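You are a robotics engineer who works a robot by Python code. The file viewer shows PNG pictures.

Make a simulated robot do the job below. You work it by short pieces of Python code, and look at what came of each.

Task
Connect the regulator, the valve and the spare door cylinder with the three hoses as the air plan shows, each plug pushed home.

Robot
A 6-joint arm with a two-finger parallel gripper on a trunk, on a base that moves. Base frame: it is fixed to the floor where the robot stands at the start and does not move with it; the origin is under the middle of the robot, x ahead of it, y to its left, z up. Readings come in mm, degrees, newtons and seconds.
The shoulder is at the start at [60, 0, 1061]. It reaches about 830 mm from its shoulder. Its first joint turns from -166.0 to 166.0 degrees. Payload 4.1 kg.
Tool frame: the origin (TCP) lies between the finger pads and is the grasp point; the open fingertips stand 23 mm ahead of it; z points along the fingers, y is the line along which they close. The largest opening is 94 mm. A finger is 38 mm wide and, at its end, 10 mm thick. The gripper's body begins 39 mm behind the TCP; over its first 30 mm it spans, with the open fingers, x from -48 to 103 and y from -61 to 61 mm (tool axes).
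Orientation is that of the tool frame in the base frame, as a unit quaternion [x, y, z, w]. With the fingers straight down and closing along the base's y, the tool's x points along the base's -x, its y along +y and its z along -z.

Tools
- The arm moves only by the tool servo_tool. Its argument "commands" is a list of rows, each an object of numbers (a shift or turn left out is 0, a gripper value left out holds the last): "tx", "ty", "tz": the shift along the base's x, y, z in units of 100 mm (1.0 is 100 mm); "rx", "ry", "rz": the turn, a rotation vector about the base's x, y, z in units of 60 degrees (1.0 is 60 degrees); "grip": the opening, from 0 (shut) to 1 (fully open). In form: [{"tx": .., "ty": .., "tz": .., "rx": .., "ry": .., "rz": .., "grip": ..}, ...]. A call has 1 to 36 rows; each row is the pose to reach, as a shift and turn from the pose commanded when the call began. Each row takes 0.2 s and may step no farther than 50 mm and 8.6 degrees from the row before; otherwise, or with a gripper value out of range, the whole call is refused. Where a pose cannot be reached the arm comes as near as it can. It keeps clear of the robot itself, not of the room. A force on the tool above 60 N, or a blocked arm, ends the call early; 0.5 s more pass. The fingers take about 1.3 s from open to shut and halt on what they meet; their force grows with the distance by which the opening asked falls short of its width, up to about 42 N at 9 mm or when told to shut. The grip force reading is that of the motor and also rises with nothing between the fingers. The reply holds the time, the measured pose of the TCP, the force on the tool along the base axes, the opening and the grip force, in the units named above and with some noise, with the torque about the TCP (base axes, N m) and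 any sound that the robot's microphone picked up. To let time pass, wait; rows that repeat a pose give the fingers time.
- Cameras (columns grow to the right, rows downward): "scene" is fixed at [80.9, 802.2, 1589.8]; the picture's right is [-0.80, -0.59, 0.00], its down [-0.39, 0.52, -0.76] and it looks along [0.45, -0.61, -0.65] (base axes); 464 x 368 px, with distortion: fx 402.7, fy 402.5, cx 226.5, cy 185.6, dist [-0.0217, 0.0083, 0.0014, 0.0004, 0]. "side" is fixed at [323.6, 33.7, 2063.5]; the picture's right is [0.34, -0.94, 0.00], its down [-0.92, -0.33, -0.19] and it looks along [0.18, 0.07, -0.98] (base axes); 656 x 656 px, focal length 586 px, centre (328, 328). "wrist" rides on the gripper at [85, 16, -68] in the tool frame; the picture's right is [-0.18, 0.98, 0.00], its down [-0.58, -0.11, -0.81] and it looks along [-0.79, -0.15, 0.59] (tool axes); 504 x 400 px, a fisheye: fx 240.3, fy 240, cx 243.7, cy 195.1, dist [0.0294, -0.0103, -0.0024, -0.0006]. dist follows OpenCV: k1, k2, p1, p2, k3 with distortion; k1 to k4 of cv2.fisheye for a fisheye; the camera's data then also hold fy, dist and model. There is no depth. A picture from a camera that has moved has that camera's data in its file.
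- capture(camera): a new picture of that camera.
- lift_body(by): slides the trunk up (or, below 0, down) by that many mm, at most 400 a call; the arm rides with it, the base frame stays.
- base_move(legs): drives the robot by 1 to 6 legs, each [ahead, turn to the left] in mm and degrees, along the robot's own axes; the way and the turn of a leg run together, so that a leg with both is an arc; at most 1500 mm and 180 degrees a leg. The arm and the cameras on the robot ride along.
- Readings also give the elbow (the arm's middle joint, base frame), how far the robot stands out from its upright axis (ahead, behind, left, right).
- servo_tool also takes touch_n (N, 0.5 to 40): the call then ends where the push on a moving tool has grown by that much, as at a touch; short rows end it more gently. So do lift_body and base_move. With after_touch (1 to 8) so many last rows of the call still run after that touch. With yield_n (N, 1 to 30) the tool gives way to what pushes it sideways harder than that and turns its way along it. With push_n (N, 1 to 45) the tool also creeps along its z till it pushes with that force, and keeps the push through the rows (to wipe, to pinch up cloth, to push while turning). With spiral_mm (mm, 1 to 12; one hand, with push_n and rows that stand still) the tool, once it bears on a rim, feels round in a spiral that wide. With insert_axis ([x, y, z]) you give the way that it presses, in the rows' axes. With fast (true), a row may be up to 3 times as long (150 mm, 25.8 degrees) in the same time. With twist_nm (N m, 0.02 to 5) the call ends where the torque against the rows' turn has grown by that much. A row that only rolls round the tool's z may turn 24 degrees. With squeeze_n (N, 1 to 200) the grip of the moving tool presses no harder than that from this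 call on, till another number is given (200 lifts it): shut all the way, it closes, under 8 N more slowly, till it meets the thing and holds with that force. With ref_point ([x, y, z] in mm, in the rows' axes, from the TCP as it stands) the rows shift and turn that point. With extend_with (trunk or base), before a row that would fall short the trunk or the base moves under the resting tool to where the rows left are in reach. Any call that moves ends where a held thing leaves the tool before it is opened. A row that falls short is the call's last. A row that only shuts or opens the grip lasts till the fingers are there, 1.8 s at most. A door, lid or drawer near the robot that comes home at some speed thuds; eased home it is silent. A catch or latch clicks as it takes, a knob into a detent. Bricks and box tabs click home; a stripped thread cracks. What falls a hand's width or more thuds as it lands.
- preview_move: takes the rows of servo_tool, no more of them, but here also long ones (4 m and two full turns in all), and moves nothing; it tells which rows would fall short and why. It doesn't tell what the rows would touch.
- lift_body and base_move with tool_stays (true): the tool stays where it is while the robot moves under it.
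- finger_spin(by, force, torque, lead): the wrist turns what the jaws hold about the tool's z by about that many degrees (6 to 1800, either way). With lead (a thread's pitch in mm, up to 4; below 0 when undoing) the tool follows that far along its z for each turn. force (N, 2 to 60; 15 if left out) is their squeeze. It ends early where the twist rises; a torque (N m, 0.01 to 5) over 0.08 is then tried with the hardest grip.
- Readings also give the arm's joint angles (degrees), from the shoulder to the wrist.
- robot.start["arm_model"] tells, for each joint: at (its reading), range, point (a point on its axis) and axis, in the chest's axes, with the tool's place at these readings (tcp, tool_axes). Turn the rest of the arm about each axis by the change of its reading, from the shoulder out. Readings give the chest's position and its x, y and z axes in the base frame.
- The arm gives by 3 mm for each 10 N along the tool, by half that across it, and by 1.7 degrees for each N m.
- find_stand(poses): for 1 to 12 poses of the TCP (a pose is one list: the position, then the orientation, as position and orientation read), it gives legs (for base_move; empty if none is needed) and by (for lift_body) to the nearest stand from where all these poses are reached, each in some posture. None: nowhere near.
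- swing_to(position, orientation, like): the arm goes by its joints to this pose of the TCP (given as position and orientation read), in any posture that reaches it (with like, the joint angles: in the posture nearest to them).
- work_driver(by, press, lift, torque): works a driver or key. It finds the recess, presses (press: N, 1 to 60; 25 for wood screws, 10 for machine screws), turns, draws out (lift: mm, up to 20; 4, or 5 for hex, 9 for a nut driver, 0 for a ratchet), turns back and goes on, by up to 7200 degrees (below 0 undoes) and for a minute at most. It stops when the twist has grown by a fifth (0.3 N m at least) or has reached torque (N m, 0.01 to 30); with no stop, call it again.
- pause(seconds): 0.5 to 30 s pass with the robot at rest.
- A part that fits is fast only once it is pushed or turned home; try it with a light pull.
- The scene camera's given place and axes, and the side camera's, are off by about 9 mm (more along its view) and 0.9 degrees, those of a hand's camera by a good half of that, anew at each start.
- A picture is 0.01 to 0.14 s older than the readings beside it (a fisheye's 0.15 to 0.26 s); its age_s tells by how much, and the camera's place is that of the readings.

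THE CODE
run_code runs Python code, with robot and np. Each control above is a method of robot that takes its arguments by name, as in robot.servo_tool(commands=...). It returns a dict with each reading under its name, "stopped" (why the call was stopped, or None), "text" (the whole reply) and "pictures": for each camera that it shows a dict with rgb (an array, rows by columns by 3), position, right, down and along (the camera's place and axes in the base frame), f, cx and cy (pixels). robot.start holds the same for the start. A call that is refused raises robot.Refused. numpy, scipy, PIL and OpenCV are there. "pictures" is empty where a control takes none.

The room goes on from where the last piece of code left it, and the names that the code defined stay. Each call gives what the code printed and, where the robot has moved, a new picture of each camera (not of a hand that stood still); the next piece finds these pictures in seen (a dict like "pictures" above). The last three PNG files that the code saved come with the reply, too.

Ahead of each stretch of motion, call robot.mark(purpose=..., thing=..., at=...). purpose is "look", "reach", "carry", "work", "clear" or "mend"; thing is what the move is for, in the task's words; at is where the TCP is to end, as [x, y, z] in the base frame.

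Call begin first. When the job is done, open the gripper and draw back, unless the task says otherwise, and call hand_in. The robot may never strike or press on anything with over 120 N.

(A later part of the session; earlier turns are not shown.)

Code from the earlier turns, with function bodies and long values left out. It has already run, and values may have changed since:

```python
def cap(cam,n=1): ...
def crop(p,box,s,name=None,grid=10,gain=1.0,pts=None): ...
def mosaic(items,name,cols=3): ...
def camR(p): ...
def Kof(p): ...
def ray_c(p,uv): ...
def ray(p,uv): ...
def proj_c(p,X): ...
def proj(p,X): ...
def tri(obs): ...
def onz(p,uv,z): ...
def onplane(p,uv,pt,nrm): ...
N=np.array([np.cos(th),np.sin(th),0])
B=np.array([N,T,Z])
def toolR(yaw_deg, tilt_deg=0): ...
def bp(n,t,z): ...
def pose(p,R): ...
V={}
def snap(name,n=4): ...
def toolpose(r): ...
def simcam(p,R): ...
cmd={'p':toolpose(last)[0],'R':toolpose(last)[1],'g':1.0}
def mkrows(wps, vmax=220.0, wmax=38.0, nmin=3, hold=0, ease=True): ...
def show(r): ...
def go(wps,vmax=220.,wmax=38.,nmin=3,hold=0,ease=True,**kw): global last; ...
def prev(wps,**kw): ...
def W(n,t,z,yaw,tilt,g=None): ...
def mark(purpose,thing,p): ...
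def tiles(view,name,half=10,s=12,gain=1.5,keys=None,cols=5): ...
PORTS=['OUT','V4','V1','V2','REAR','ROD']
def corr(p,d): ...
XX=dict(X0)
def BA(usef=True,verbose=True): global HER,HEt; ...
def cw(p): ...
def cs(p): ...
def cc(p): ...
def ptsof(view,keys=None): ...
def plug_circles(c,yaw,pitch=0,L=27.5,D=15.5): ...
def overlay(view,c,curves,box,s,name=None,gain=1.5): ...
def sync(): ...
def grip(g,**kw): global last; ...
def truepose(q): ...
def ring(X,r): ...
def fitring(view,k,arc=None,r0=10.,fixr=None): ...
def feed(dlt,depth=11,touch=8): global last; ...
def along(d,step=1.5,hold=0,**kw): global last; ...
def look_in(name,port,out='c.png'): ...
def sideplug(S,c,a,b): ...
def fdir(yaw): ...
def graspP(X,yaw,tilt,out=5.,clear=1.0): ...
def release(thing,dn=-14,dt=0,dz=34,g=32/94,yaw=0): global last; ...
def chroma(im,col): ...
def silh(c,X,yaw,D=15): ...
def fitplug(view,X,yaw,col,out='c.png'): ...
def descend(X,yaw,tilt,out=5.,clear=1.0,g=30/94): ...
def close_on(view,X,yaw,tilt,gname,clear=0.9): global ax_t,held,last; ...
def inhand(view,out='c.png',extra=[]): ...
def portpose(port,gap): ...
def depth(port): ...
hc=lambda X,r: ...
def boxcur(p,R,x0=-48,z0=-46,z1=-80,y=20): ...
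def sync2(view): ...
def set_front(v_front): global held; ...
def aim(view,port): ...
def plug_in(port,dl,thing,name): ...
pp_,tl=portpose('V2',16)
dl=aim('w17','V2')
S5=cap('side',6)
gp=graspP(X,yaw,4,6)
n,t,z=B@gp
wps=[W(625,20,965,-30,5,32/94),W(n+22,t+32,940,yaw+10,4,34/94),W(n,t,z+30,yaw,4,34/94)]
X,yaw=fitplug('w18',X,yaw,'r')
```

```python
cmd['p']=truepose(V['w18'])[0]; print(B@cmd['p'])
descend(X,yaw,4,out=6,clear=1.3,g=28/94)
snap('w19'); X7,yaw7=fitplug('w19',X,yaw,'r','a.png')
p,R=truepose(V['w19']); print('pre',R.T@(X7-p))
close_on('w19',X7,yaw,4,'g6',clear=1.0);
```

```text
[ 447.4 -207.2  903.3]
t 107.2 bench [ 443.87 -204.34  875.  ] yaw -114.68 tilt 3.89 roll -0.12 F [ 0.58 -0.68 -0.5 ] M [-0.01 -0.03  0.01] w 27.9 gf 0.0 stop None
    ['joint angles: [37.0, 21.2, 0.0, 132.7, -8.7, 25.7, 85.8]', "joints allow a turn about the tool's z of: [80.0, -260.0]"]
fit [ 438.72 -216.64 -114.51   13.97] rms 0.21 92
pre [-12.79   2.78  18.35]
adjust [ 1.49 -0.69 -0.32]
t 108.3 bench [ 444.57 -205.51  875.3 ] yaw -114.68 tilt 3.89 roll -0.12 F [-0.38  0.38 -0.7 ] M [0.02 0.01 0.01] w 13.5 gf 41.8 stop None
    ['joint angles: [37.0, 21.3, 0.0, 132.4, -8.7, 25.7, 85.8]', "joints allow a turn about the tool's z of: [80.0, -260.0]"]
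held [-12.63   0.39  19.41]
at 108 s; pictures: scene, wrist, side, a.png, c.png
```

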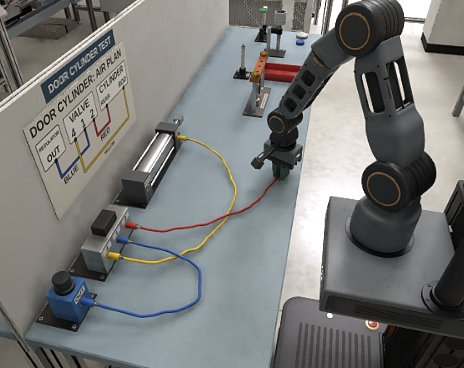

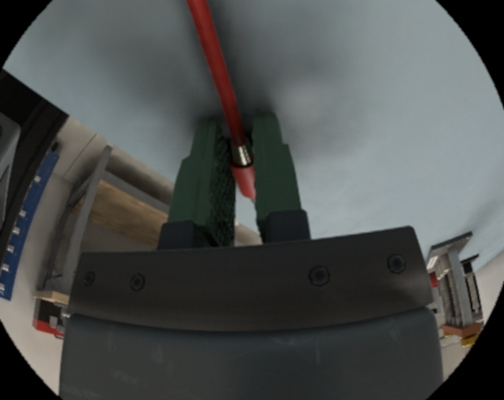

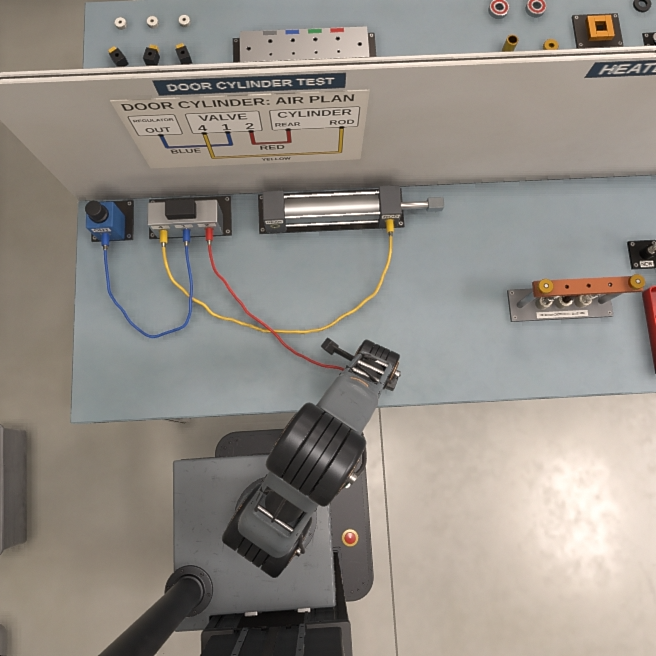

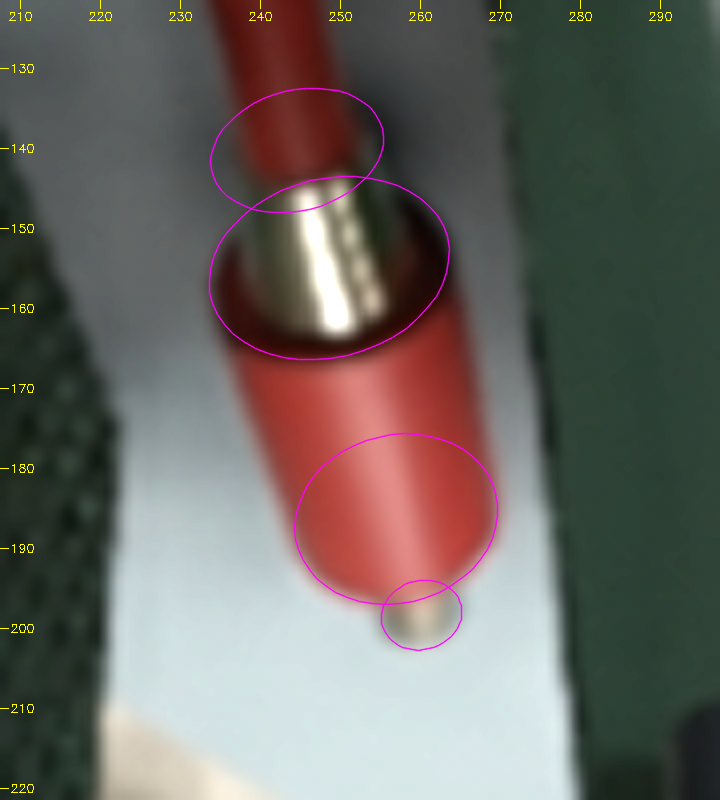

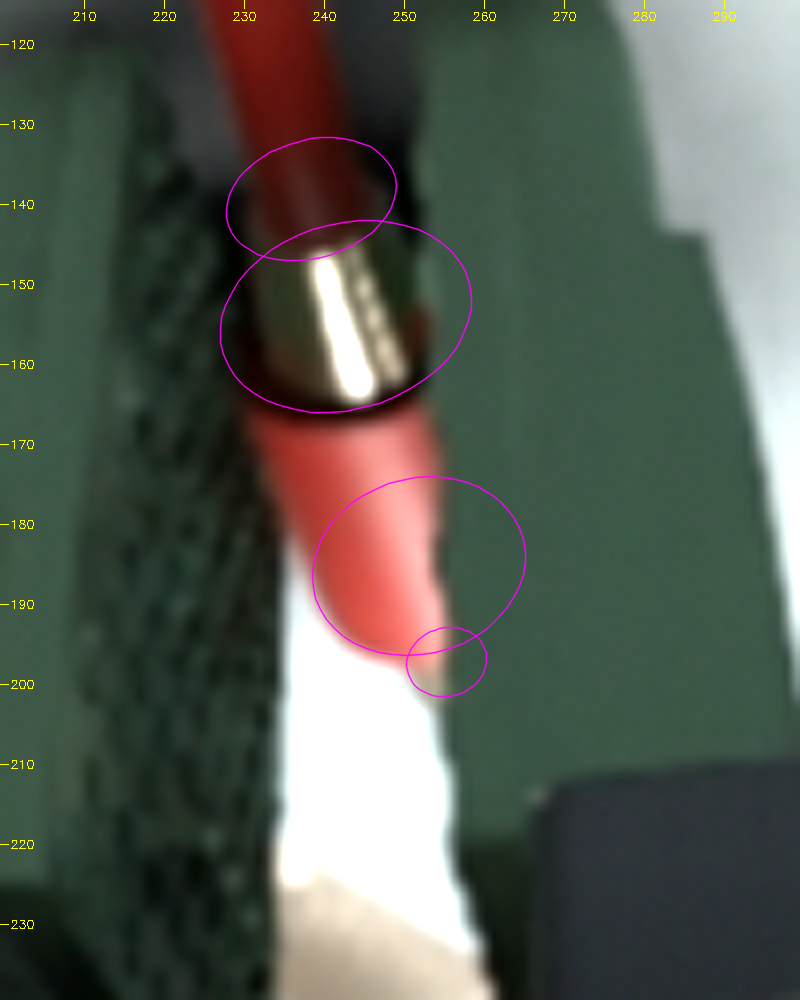

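```python
set_front(197.8)
pp_,tl=portpose('REAR',16); n,t,z=B@pp_; print(n,t,z,tl)
sync2('g6')
wps=[W(456,-192,906,-110,4),W(590,-110,948,-52,4),W(688,-30,922,-7,4),W(n,t,z,0,4)]
prev(wps+[W(n+36,t,z,0,4)])
mark('carry','red hose plug to cylinder port REAR',portpose('REAR',-13)[0])
go(wps,vmax=170); sync()
dl=aim('w20','REAR')
```

```text
held [-13.15   0.    18.76]
721.9530236783378 -19.74711618345892 912.6518632210644 3.8662986303801565
at [ 444.39 -204.68  875.46]
21 every row is in reach
t 113.0 bench [722.19 -20.75 913.2 ] yaw 0.02 tilt 4.20 roll -0.05 F [ 0.26  0.1  -0.3 ] M [0.01 0.02 0.  ] w 13.5 gf 42.0 stop None
    ['joint angles: [2.6, 42.1, 0.0, 85.9, 0.1, 47.9, -2.3]', "joints allow a turn about the tool's z of: [170.0, -170.0]"]
w20 REAR n 26 dt,dz,r [ 0.08 -0.05 10.42] rms 0.14 [259.33 210.44]
port-tip [15.62  0.11 -0.19] [15.62  0.19 -0.23]
at 113 s; pictures: scene, wrist, side, a.png, c.png
```

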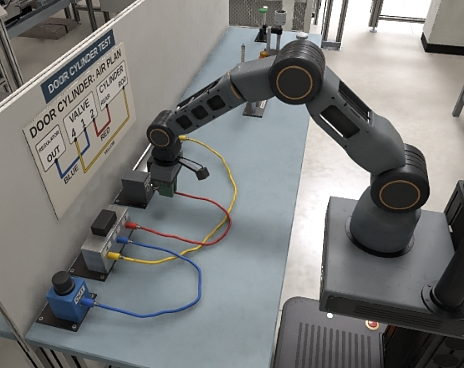

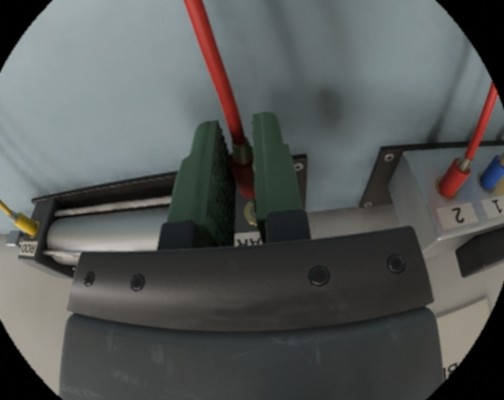

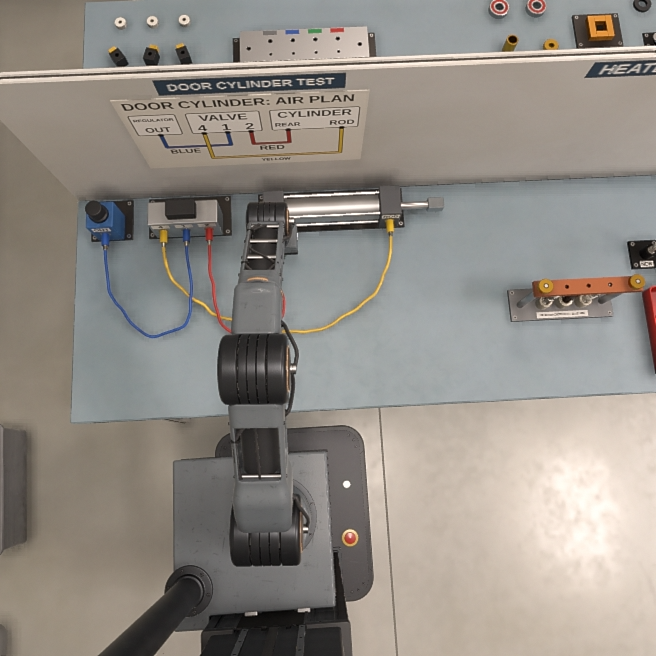

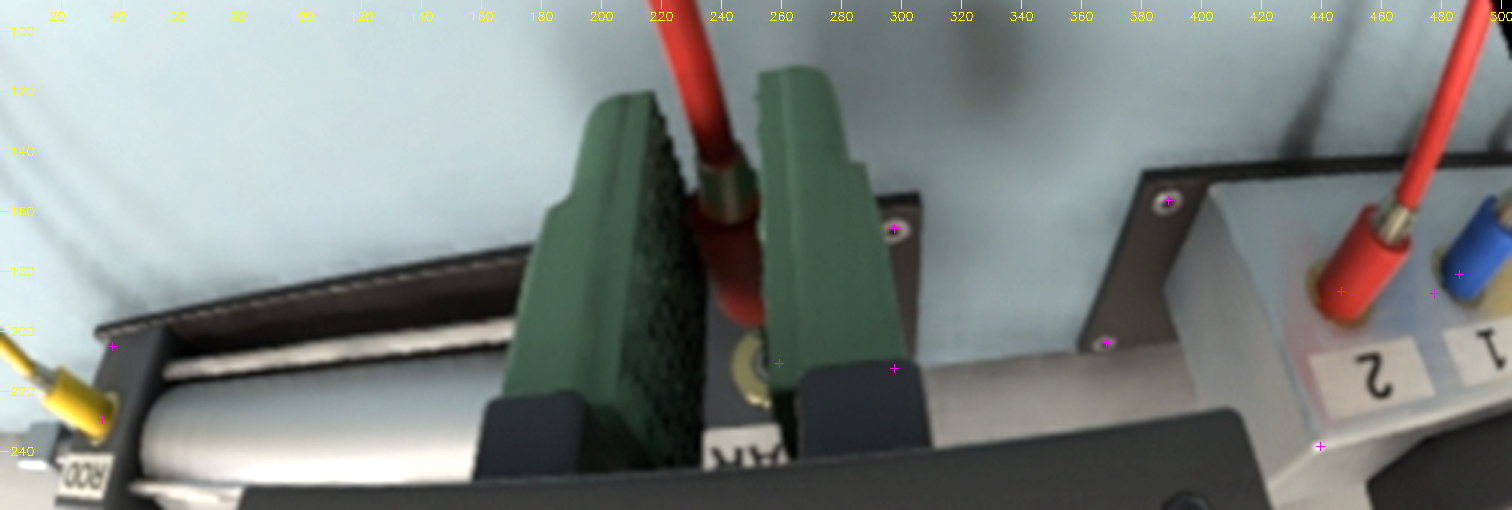

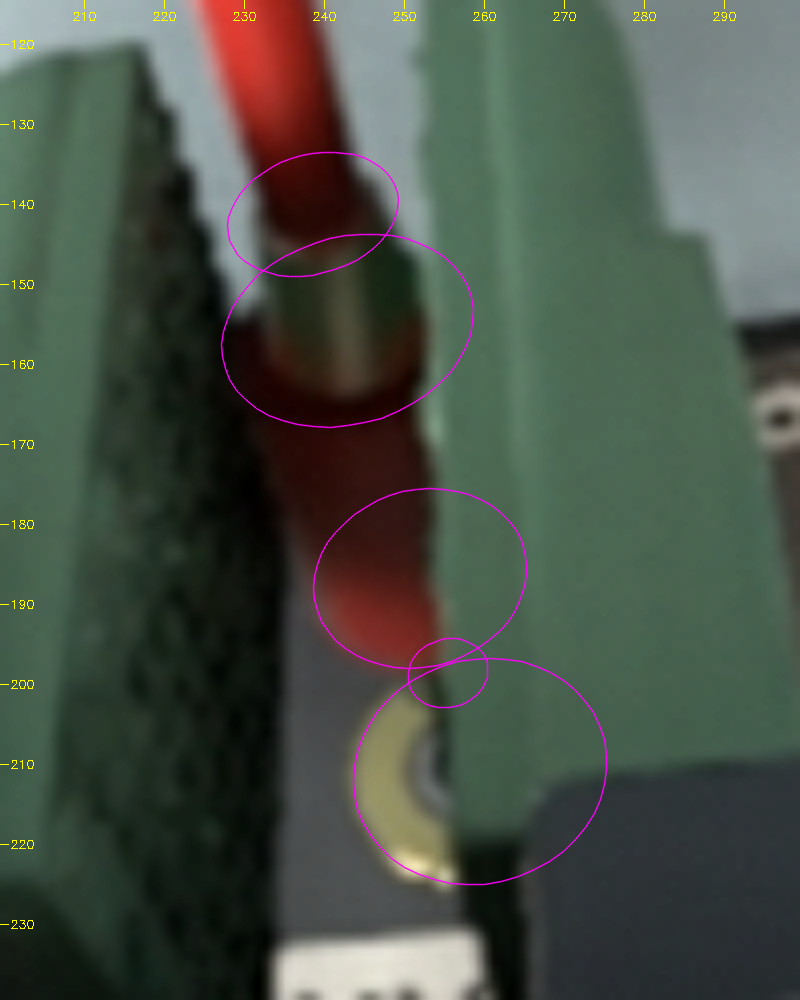

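```python
ok=plug_in('REAR',dl,'red hose plug into cylinder port REAR','i8')
```

```text
t 115.6 bench [744.71 -20.54 912.8 ] yaw 0.26 tilt 3.73 roll -0.08 F [-2.45  2.91  0.2 ] M [0.04 0.01 0.1 ] w 13.5 gf 42.3 stop stopped in row 10: the force on the tool changed by as much as was asked; the commanded pose now lies on the row's line, as far along as the tool got
    ['joint angles: [2.6, 46.3, 0.0, 78.2, 0.3, 51.8, -2.8]', "joints allow a turn about the tool's z of: [170.0, -170.0]", "stopped in row 10: the force on the tool changed by as much as was asked; the commanded pose now lies on the row's line, as far along as the tool got"]
depth 6.713485958675406
t 117.2 bench [751.46 -19.53 913.7 ] yaw 0.01 tilt 3.73 roll -0.07 F [-15.03   4.29   1.7 ] M [0.04 0.15 0.15] w 13.5 gf 41.9 stop None
    ['joint angles: [2.5, 47.5, 0.0, 76.0, 0.0, 53.0, -2.3]', "joints allow a turn about the tool's z of: [170.0, -170.0]", 'heard: snap']
depth 13.464136579275069
t 118.6 bench [751.16 -19.73 913.2 ] yaw 0.26 tilt 4.45 roll 0.01 F [ 6.3   3.49 -0.6 ] M [ 0.07 -0.05  0.11] w 13.5 gf 41.9 stop None
    ['mean force: [4.28, 5.22, -1.33]', 'joint angles: [2.6, 46.6, 0.0, 77.7, 0.3, 51.3, -2.8]', "joints allow a turn about the tool's z of: [170.0, -170.0]"]
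depth 13.383892338568929
holds True
at 119 s; pictures: scene, wrist, side, c.png
```

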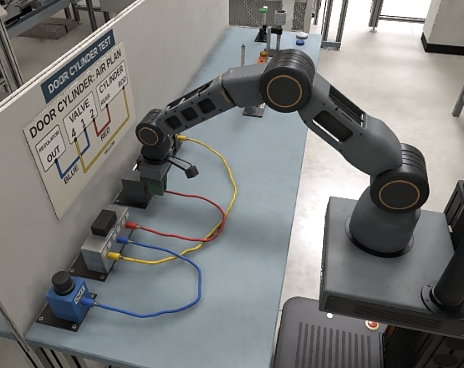

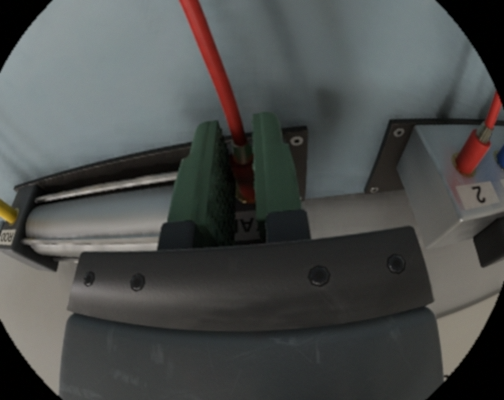

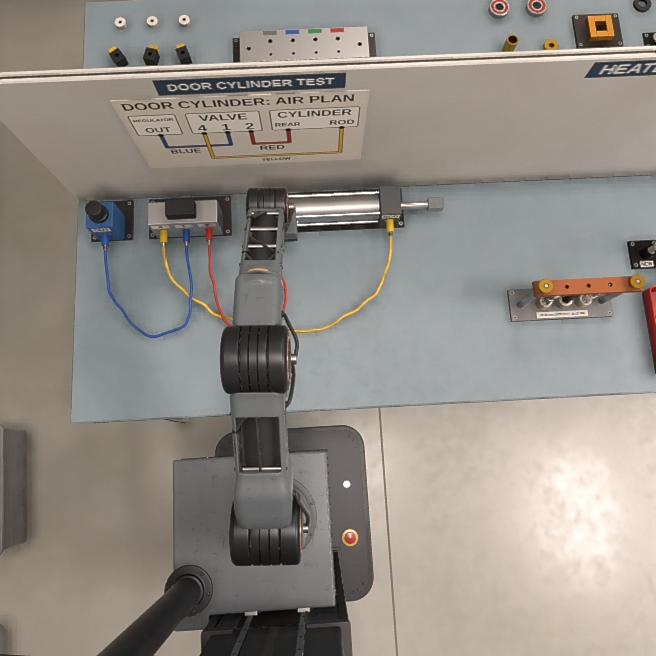

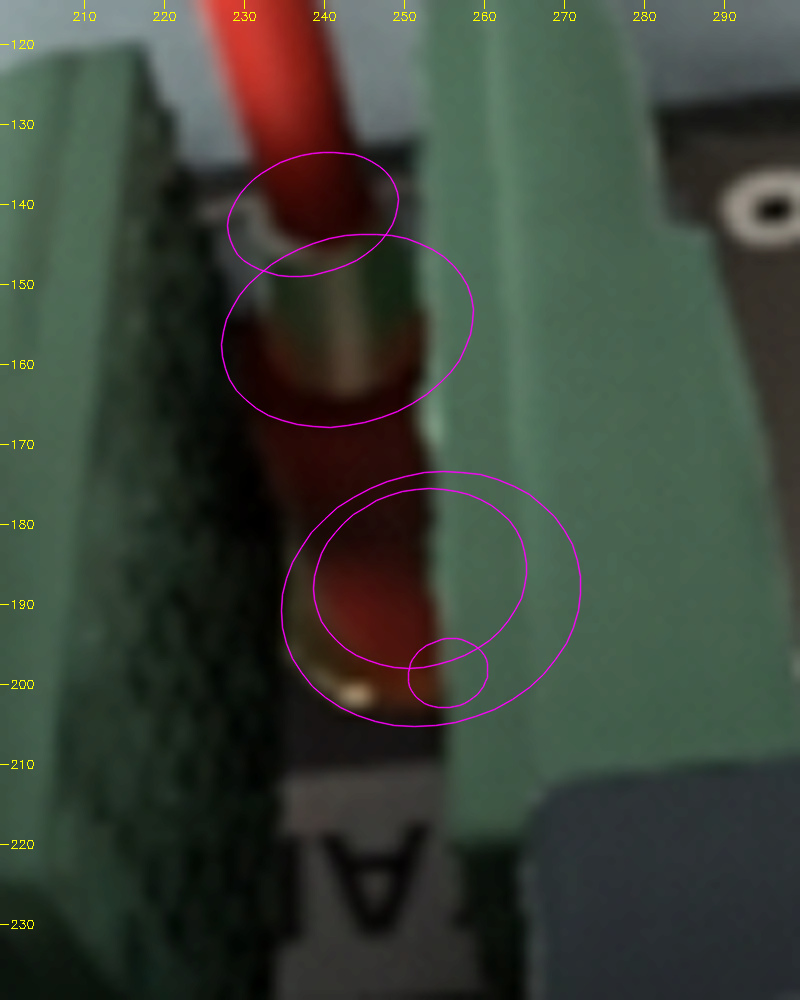

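```python
cmd['p']=cmd['p']-3*N; cmd['g']=34/94
wps=[W(730,-21,950,0,4,0.5),W(560,-90,1070,0,2,1.0)]
mark('clear','red hose plug in cylinder port REAR',wps[-1][0])
rows,(p,R,g)=mkrows(wps,vmax=170,hold=0)
last=robot.servo_tool(commands=[{'grip':34/94}]+rows); cmd.update(p=p,R=R,g=g); show(last)
S6=cap('side',6); C6=cap('scene',6); snap('end')
cur=sum([plug_circles(XX[k]-13*N,0,L=26,D=15)[:1] for k in PORTS],[])
overlay(S6,cs(S6),cur,(75,80,455,355),4,'a.png',gain=1.1)
overlay(C6,cc(C6),cur,(30,110,250,335),6,'b.png',gain=1.2)
crop(V['end'],(40,20,504,260),3.4,'c.png',gain=1.3,grid=0)
```

```text
t 122.5 bench [ 559.3   -91.05 1069.9 ] yaw 0.13 tilt 2.20 roll -0.11 F [-0.66 -0.26  0.3 ] M [ 0.01  0.02 -0.02] w 92.4 gf 0.1 stop None
    ['joint angles: [14.3, 4.8, 0.0, 112.5, 0.5, 60.6, -14.3]', "joints allow a turn about the tool's z of: [180.0, -150.0]"]
at 123 s; pictures: scene, wrist, side, a.png, b.png, c.png
```

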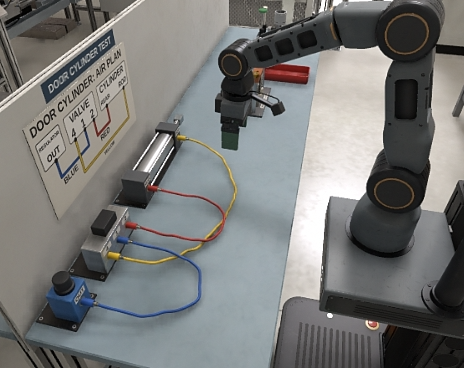

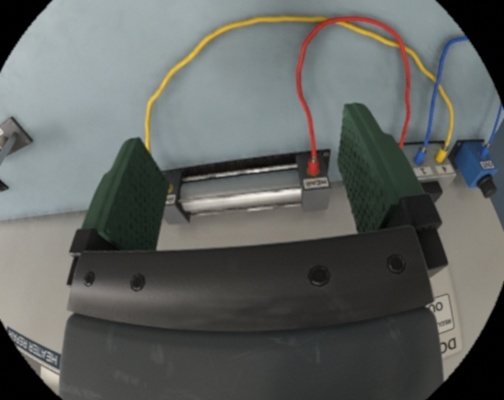

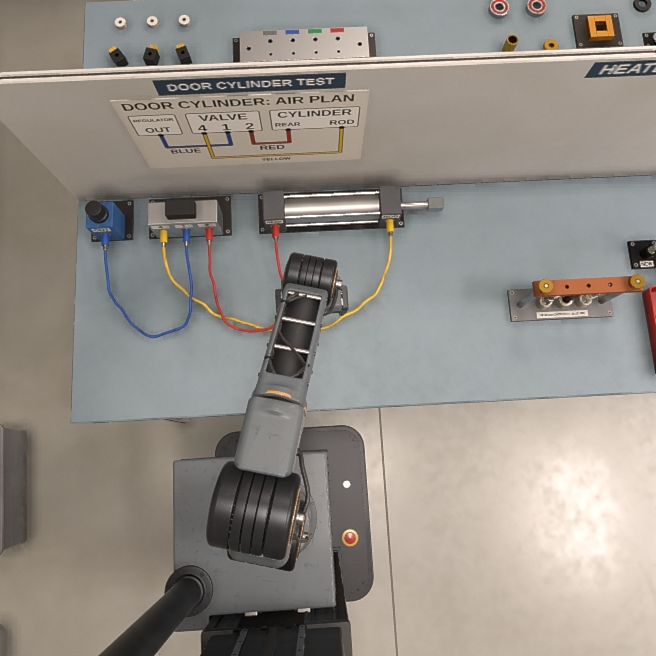

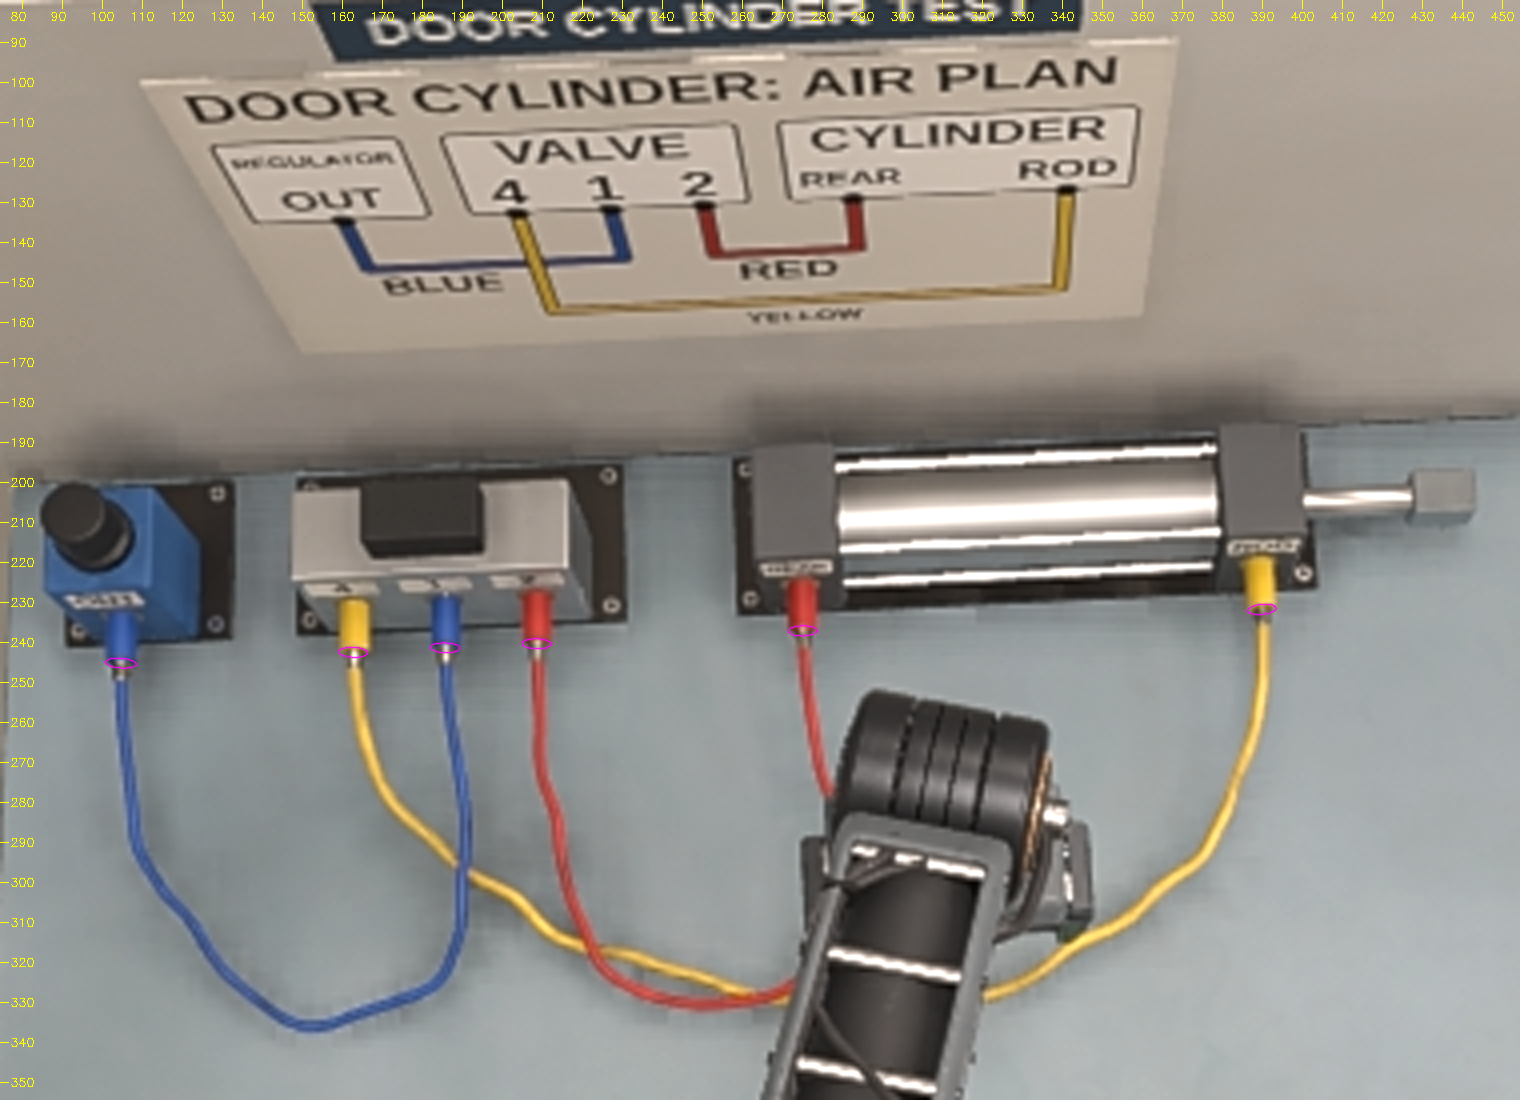

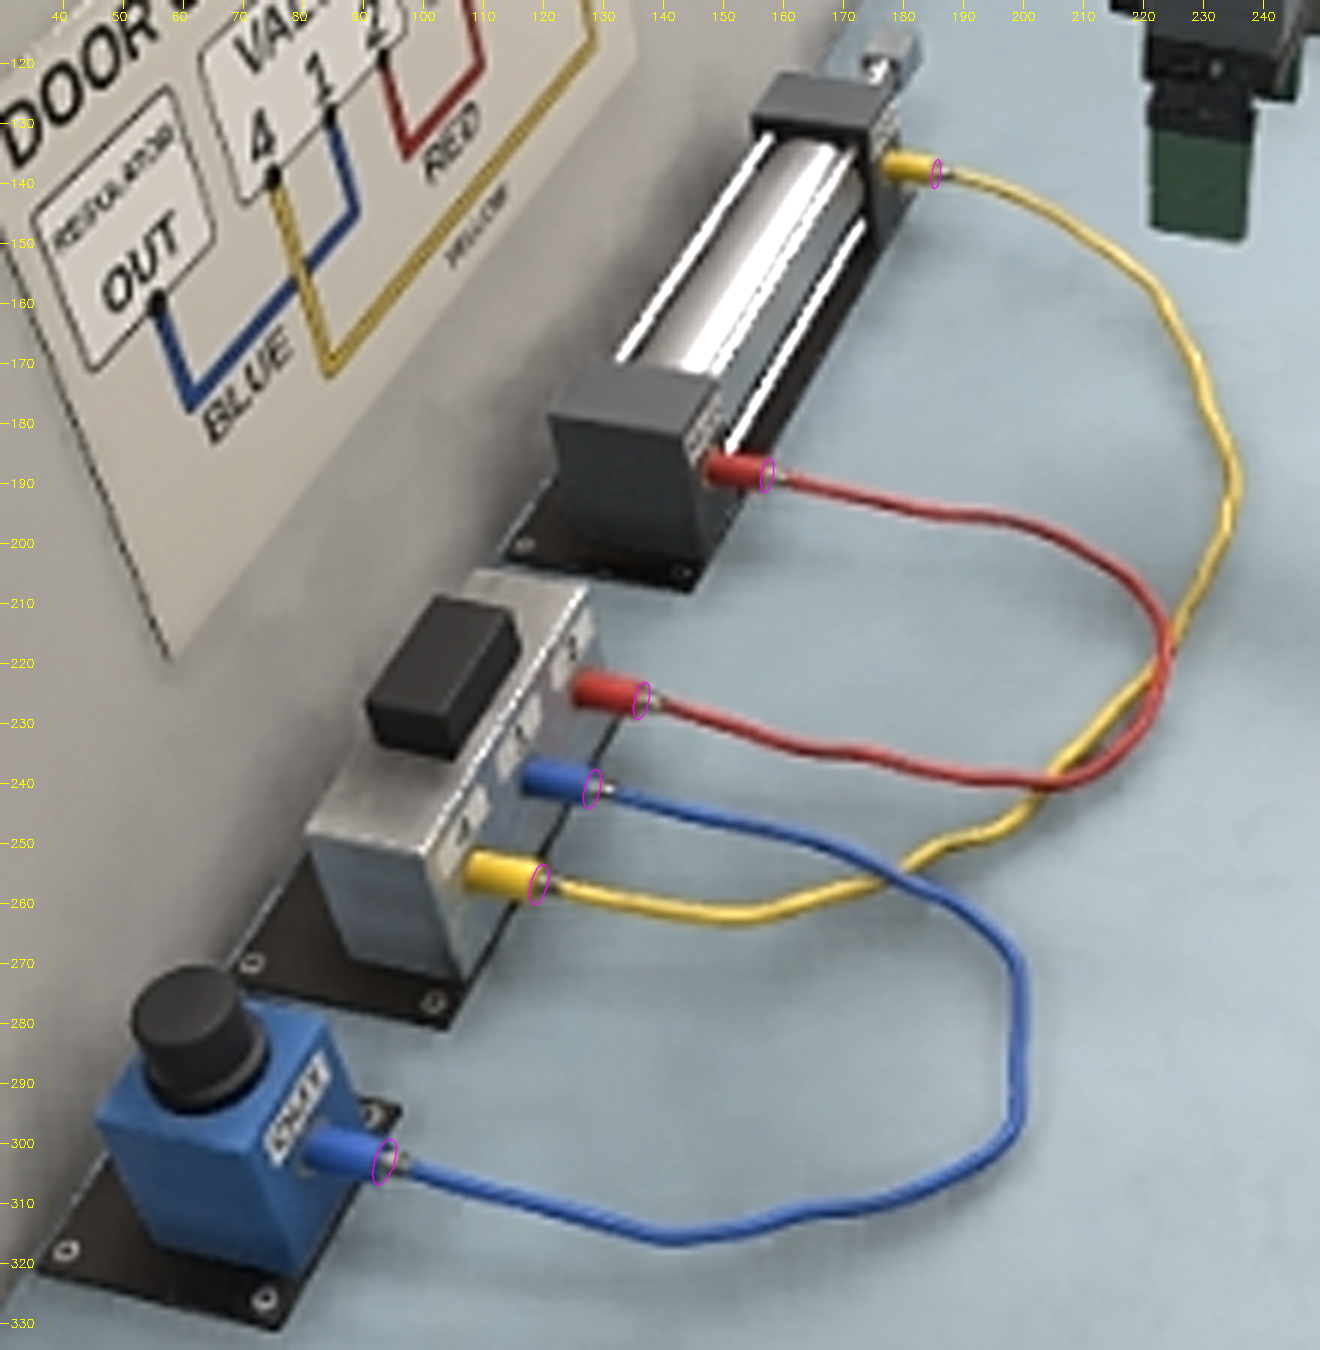

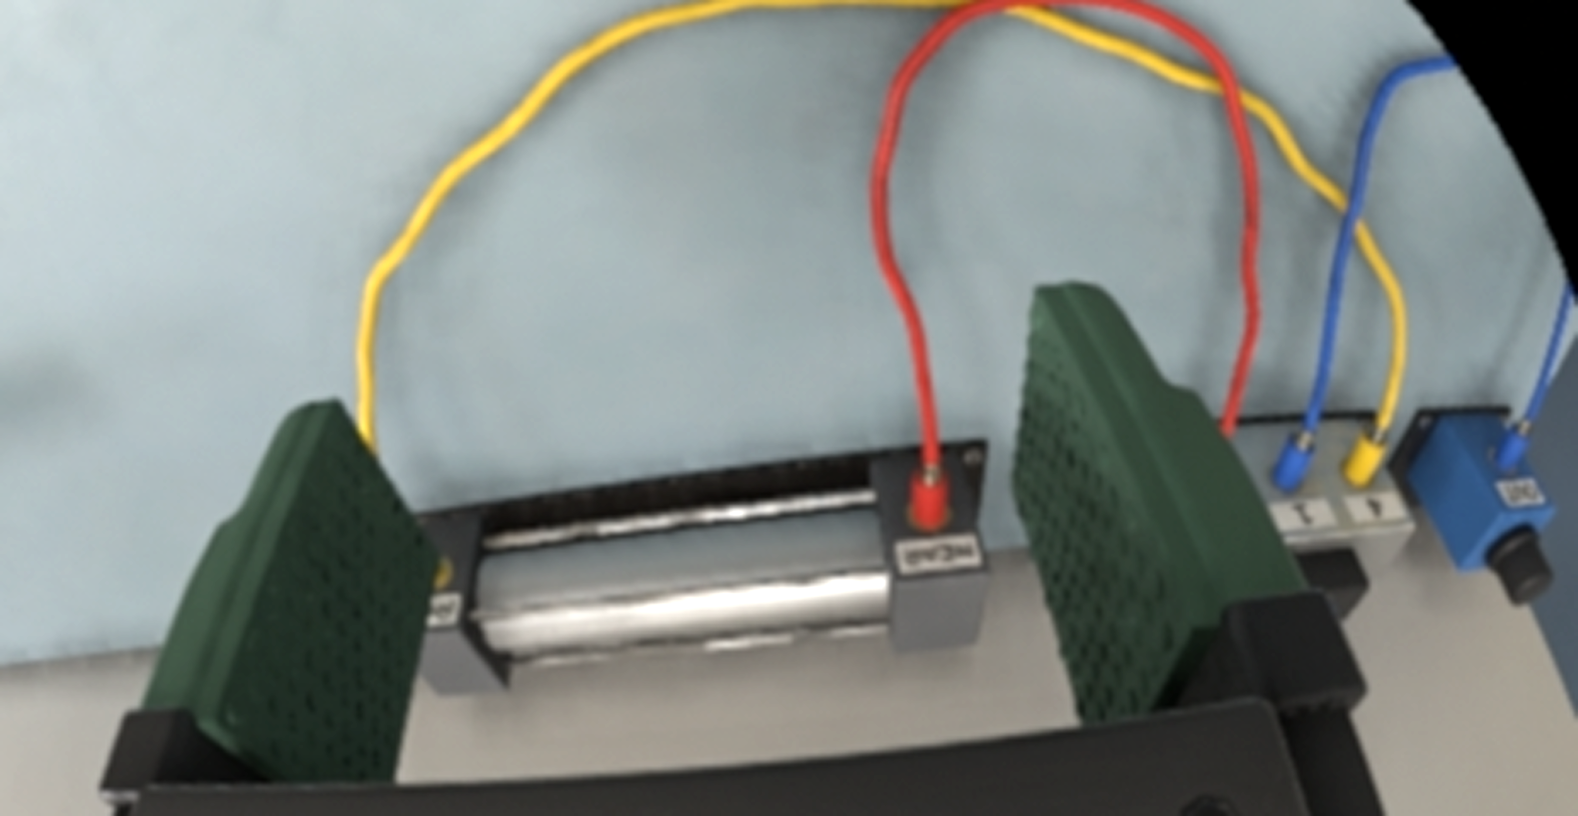

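Request:
hand_in()

```text
Handed in.
```

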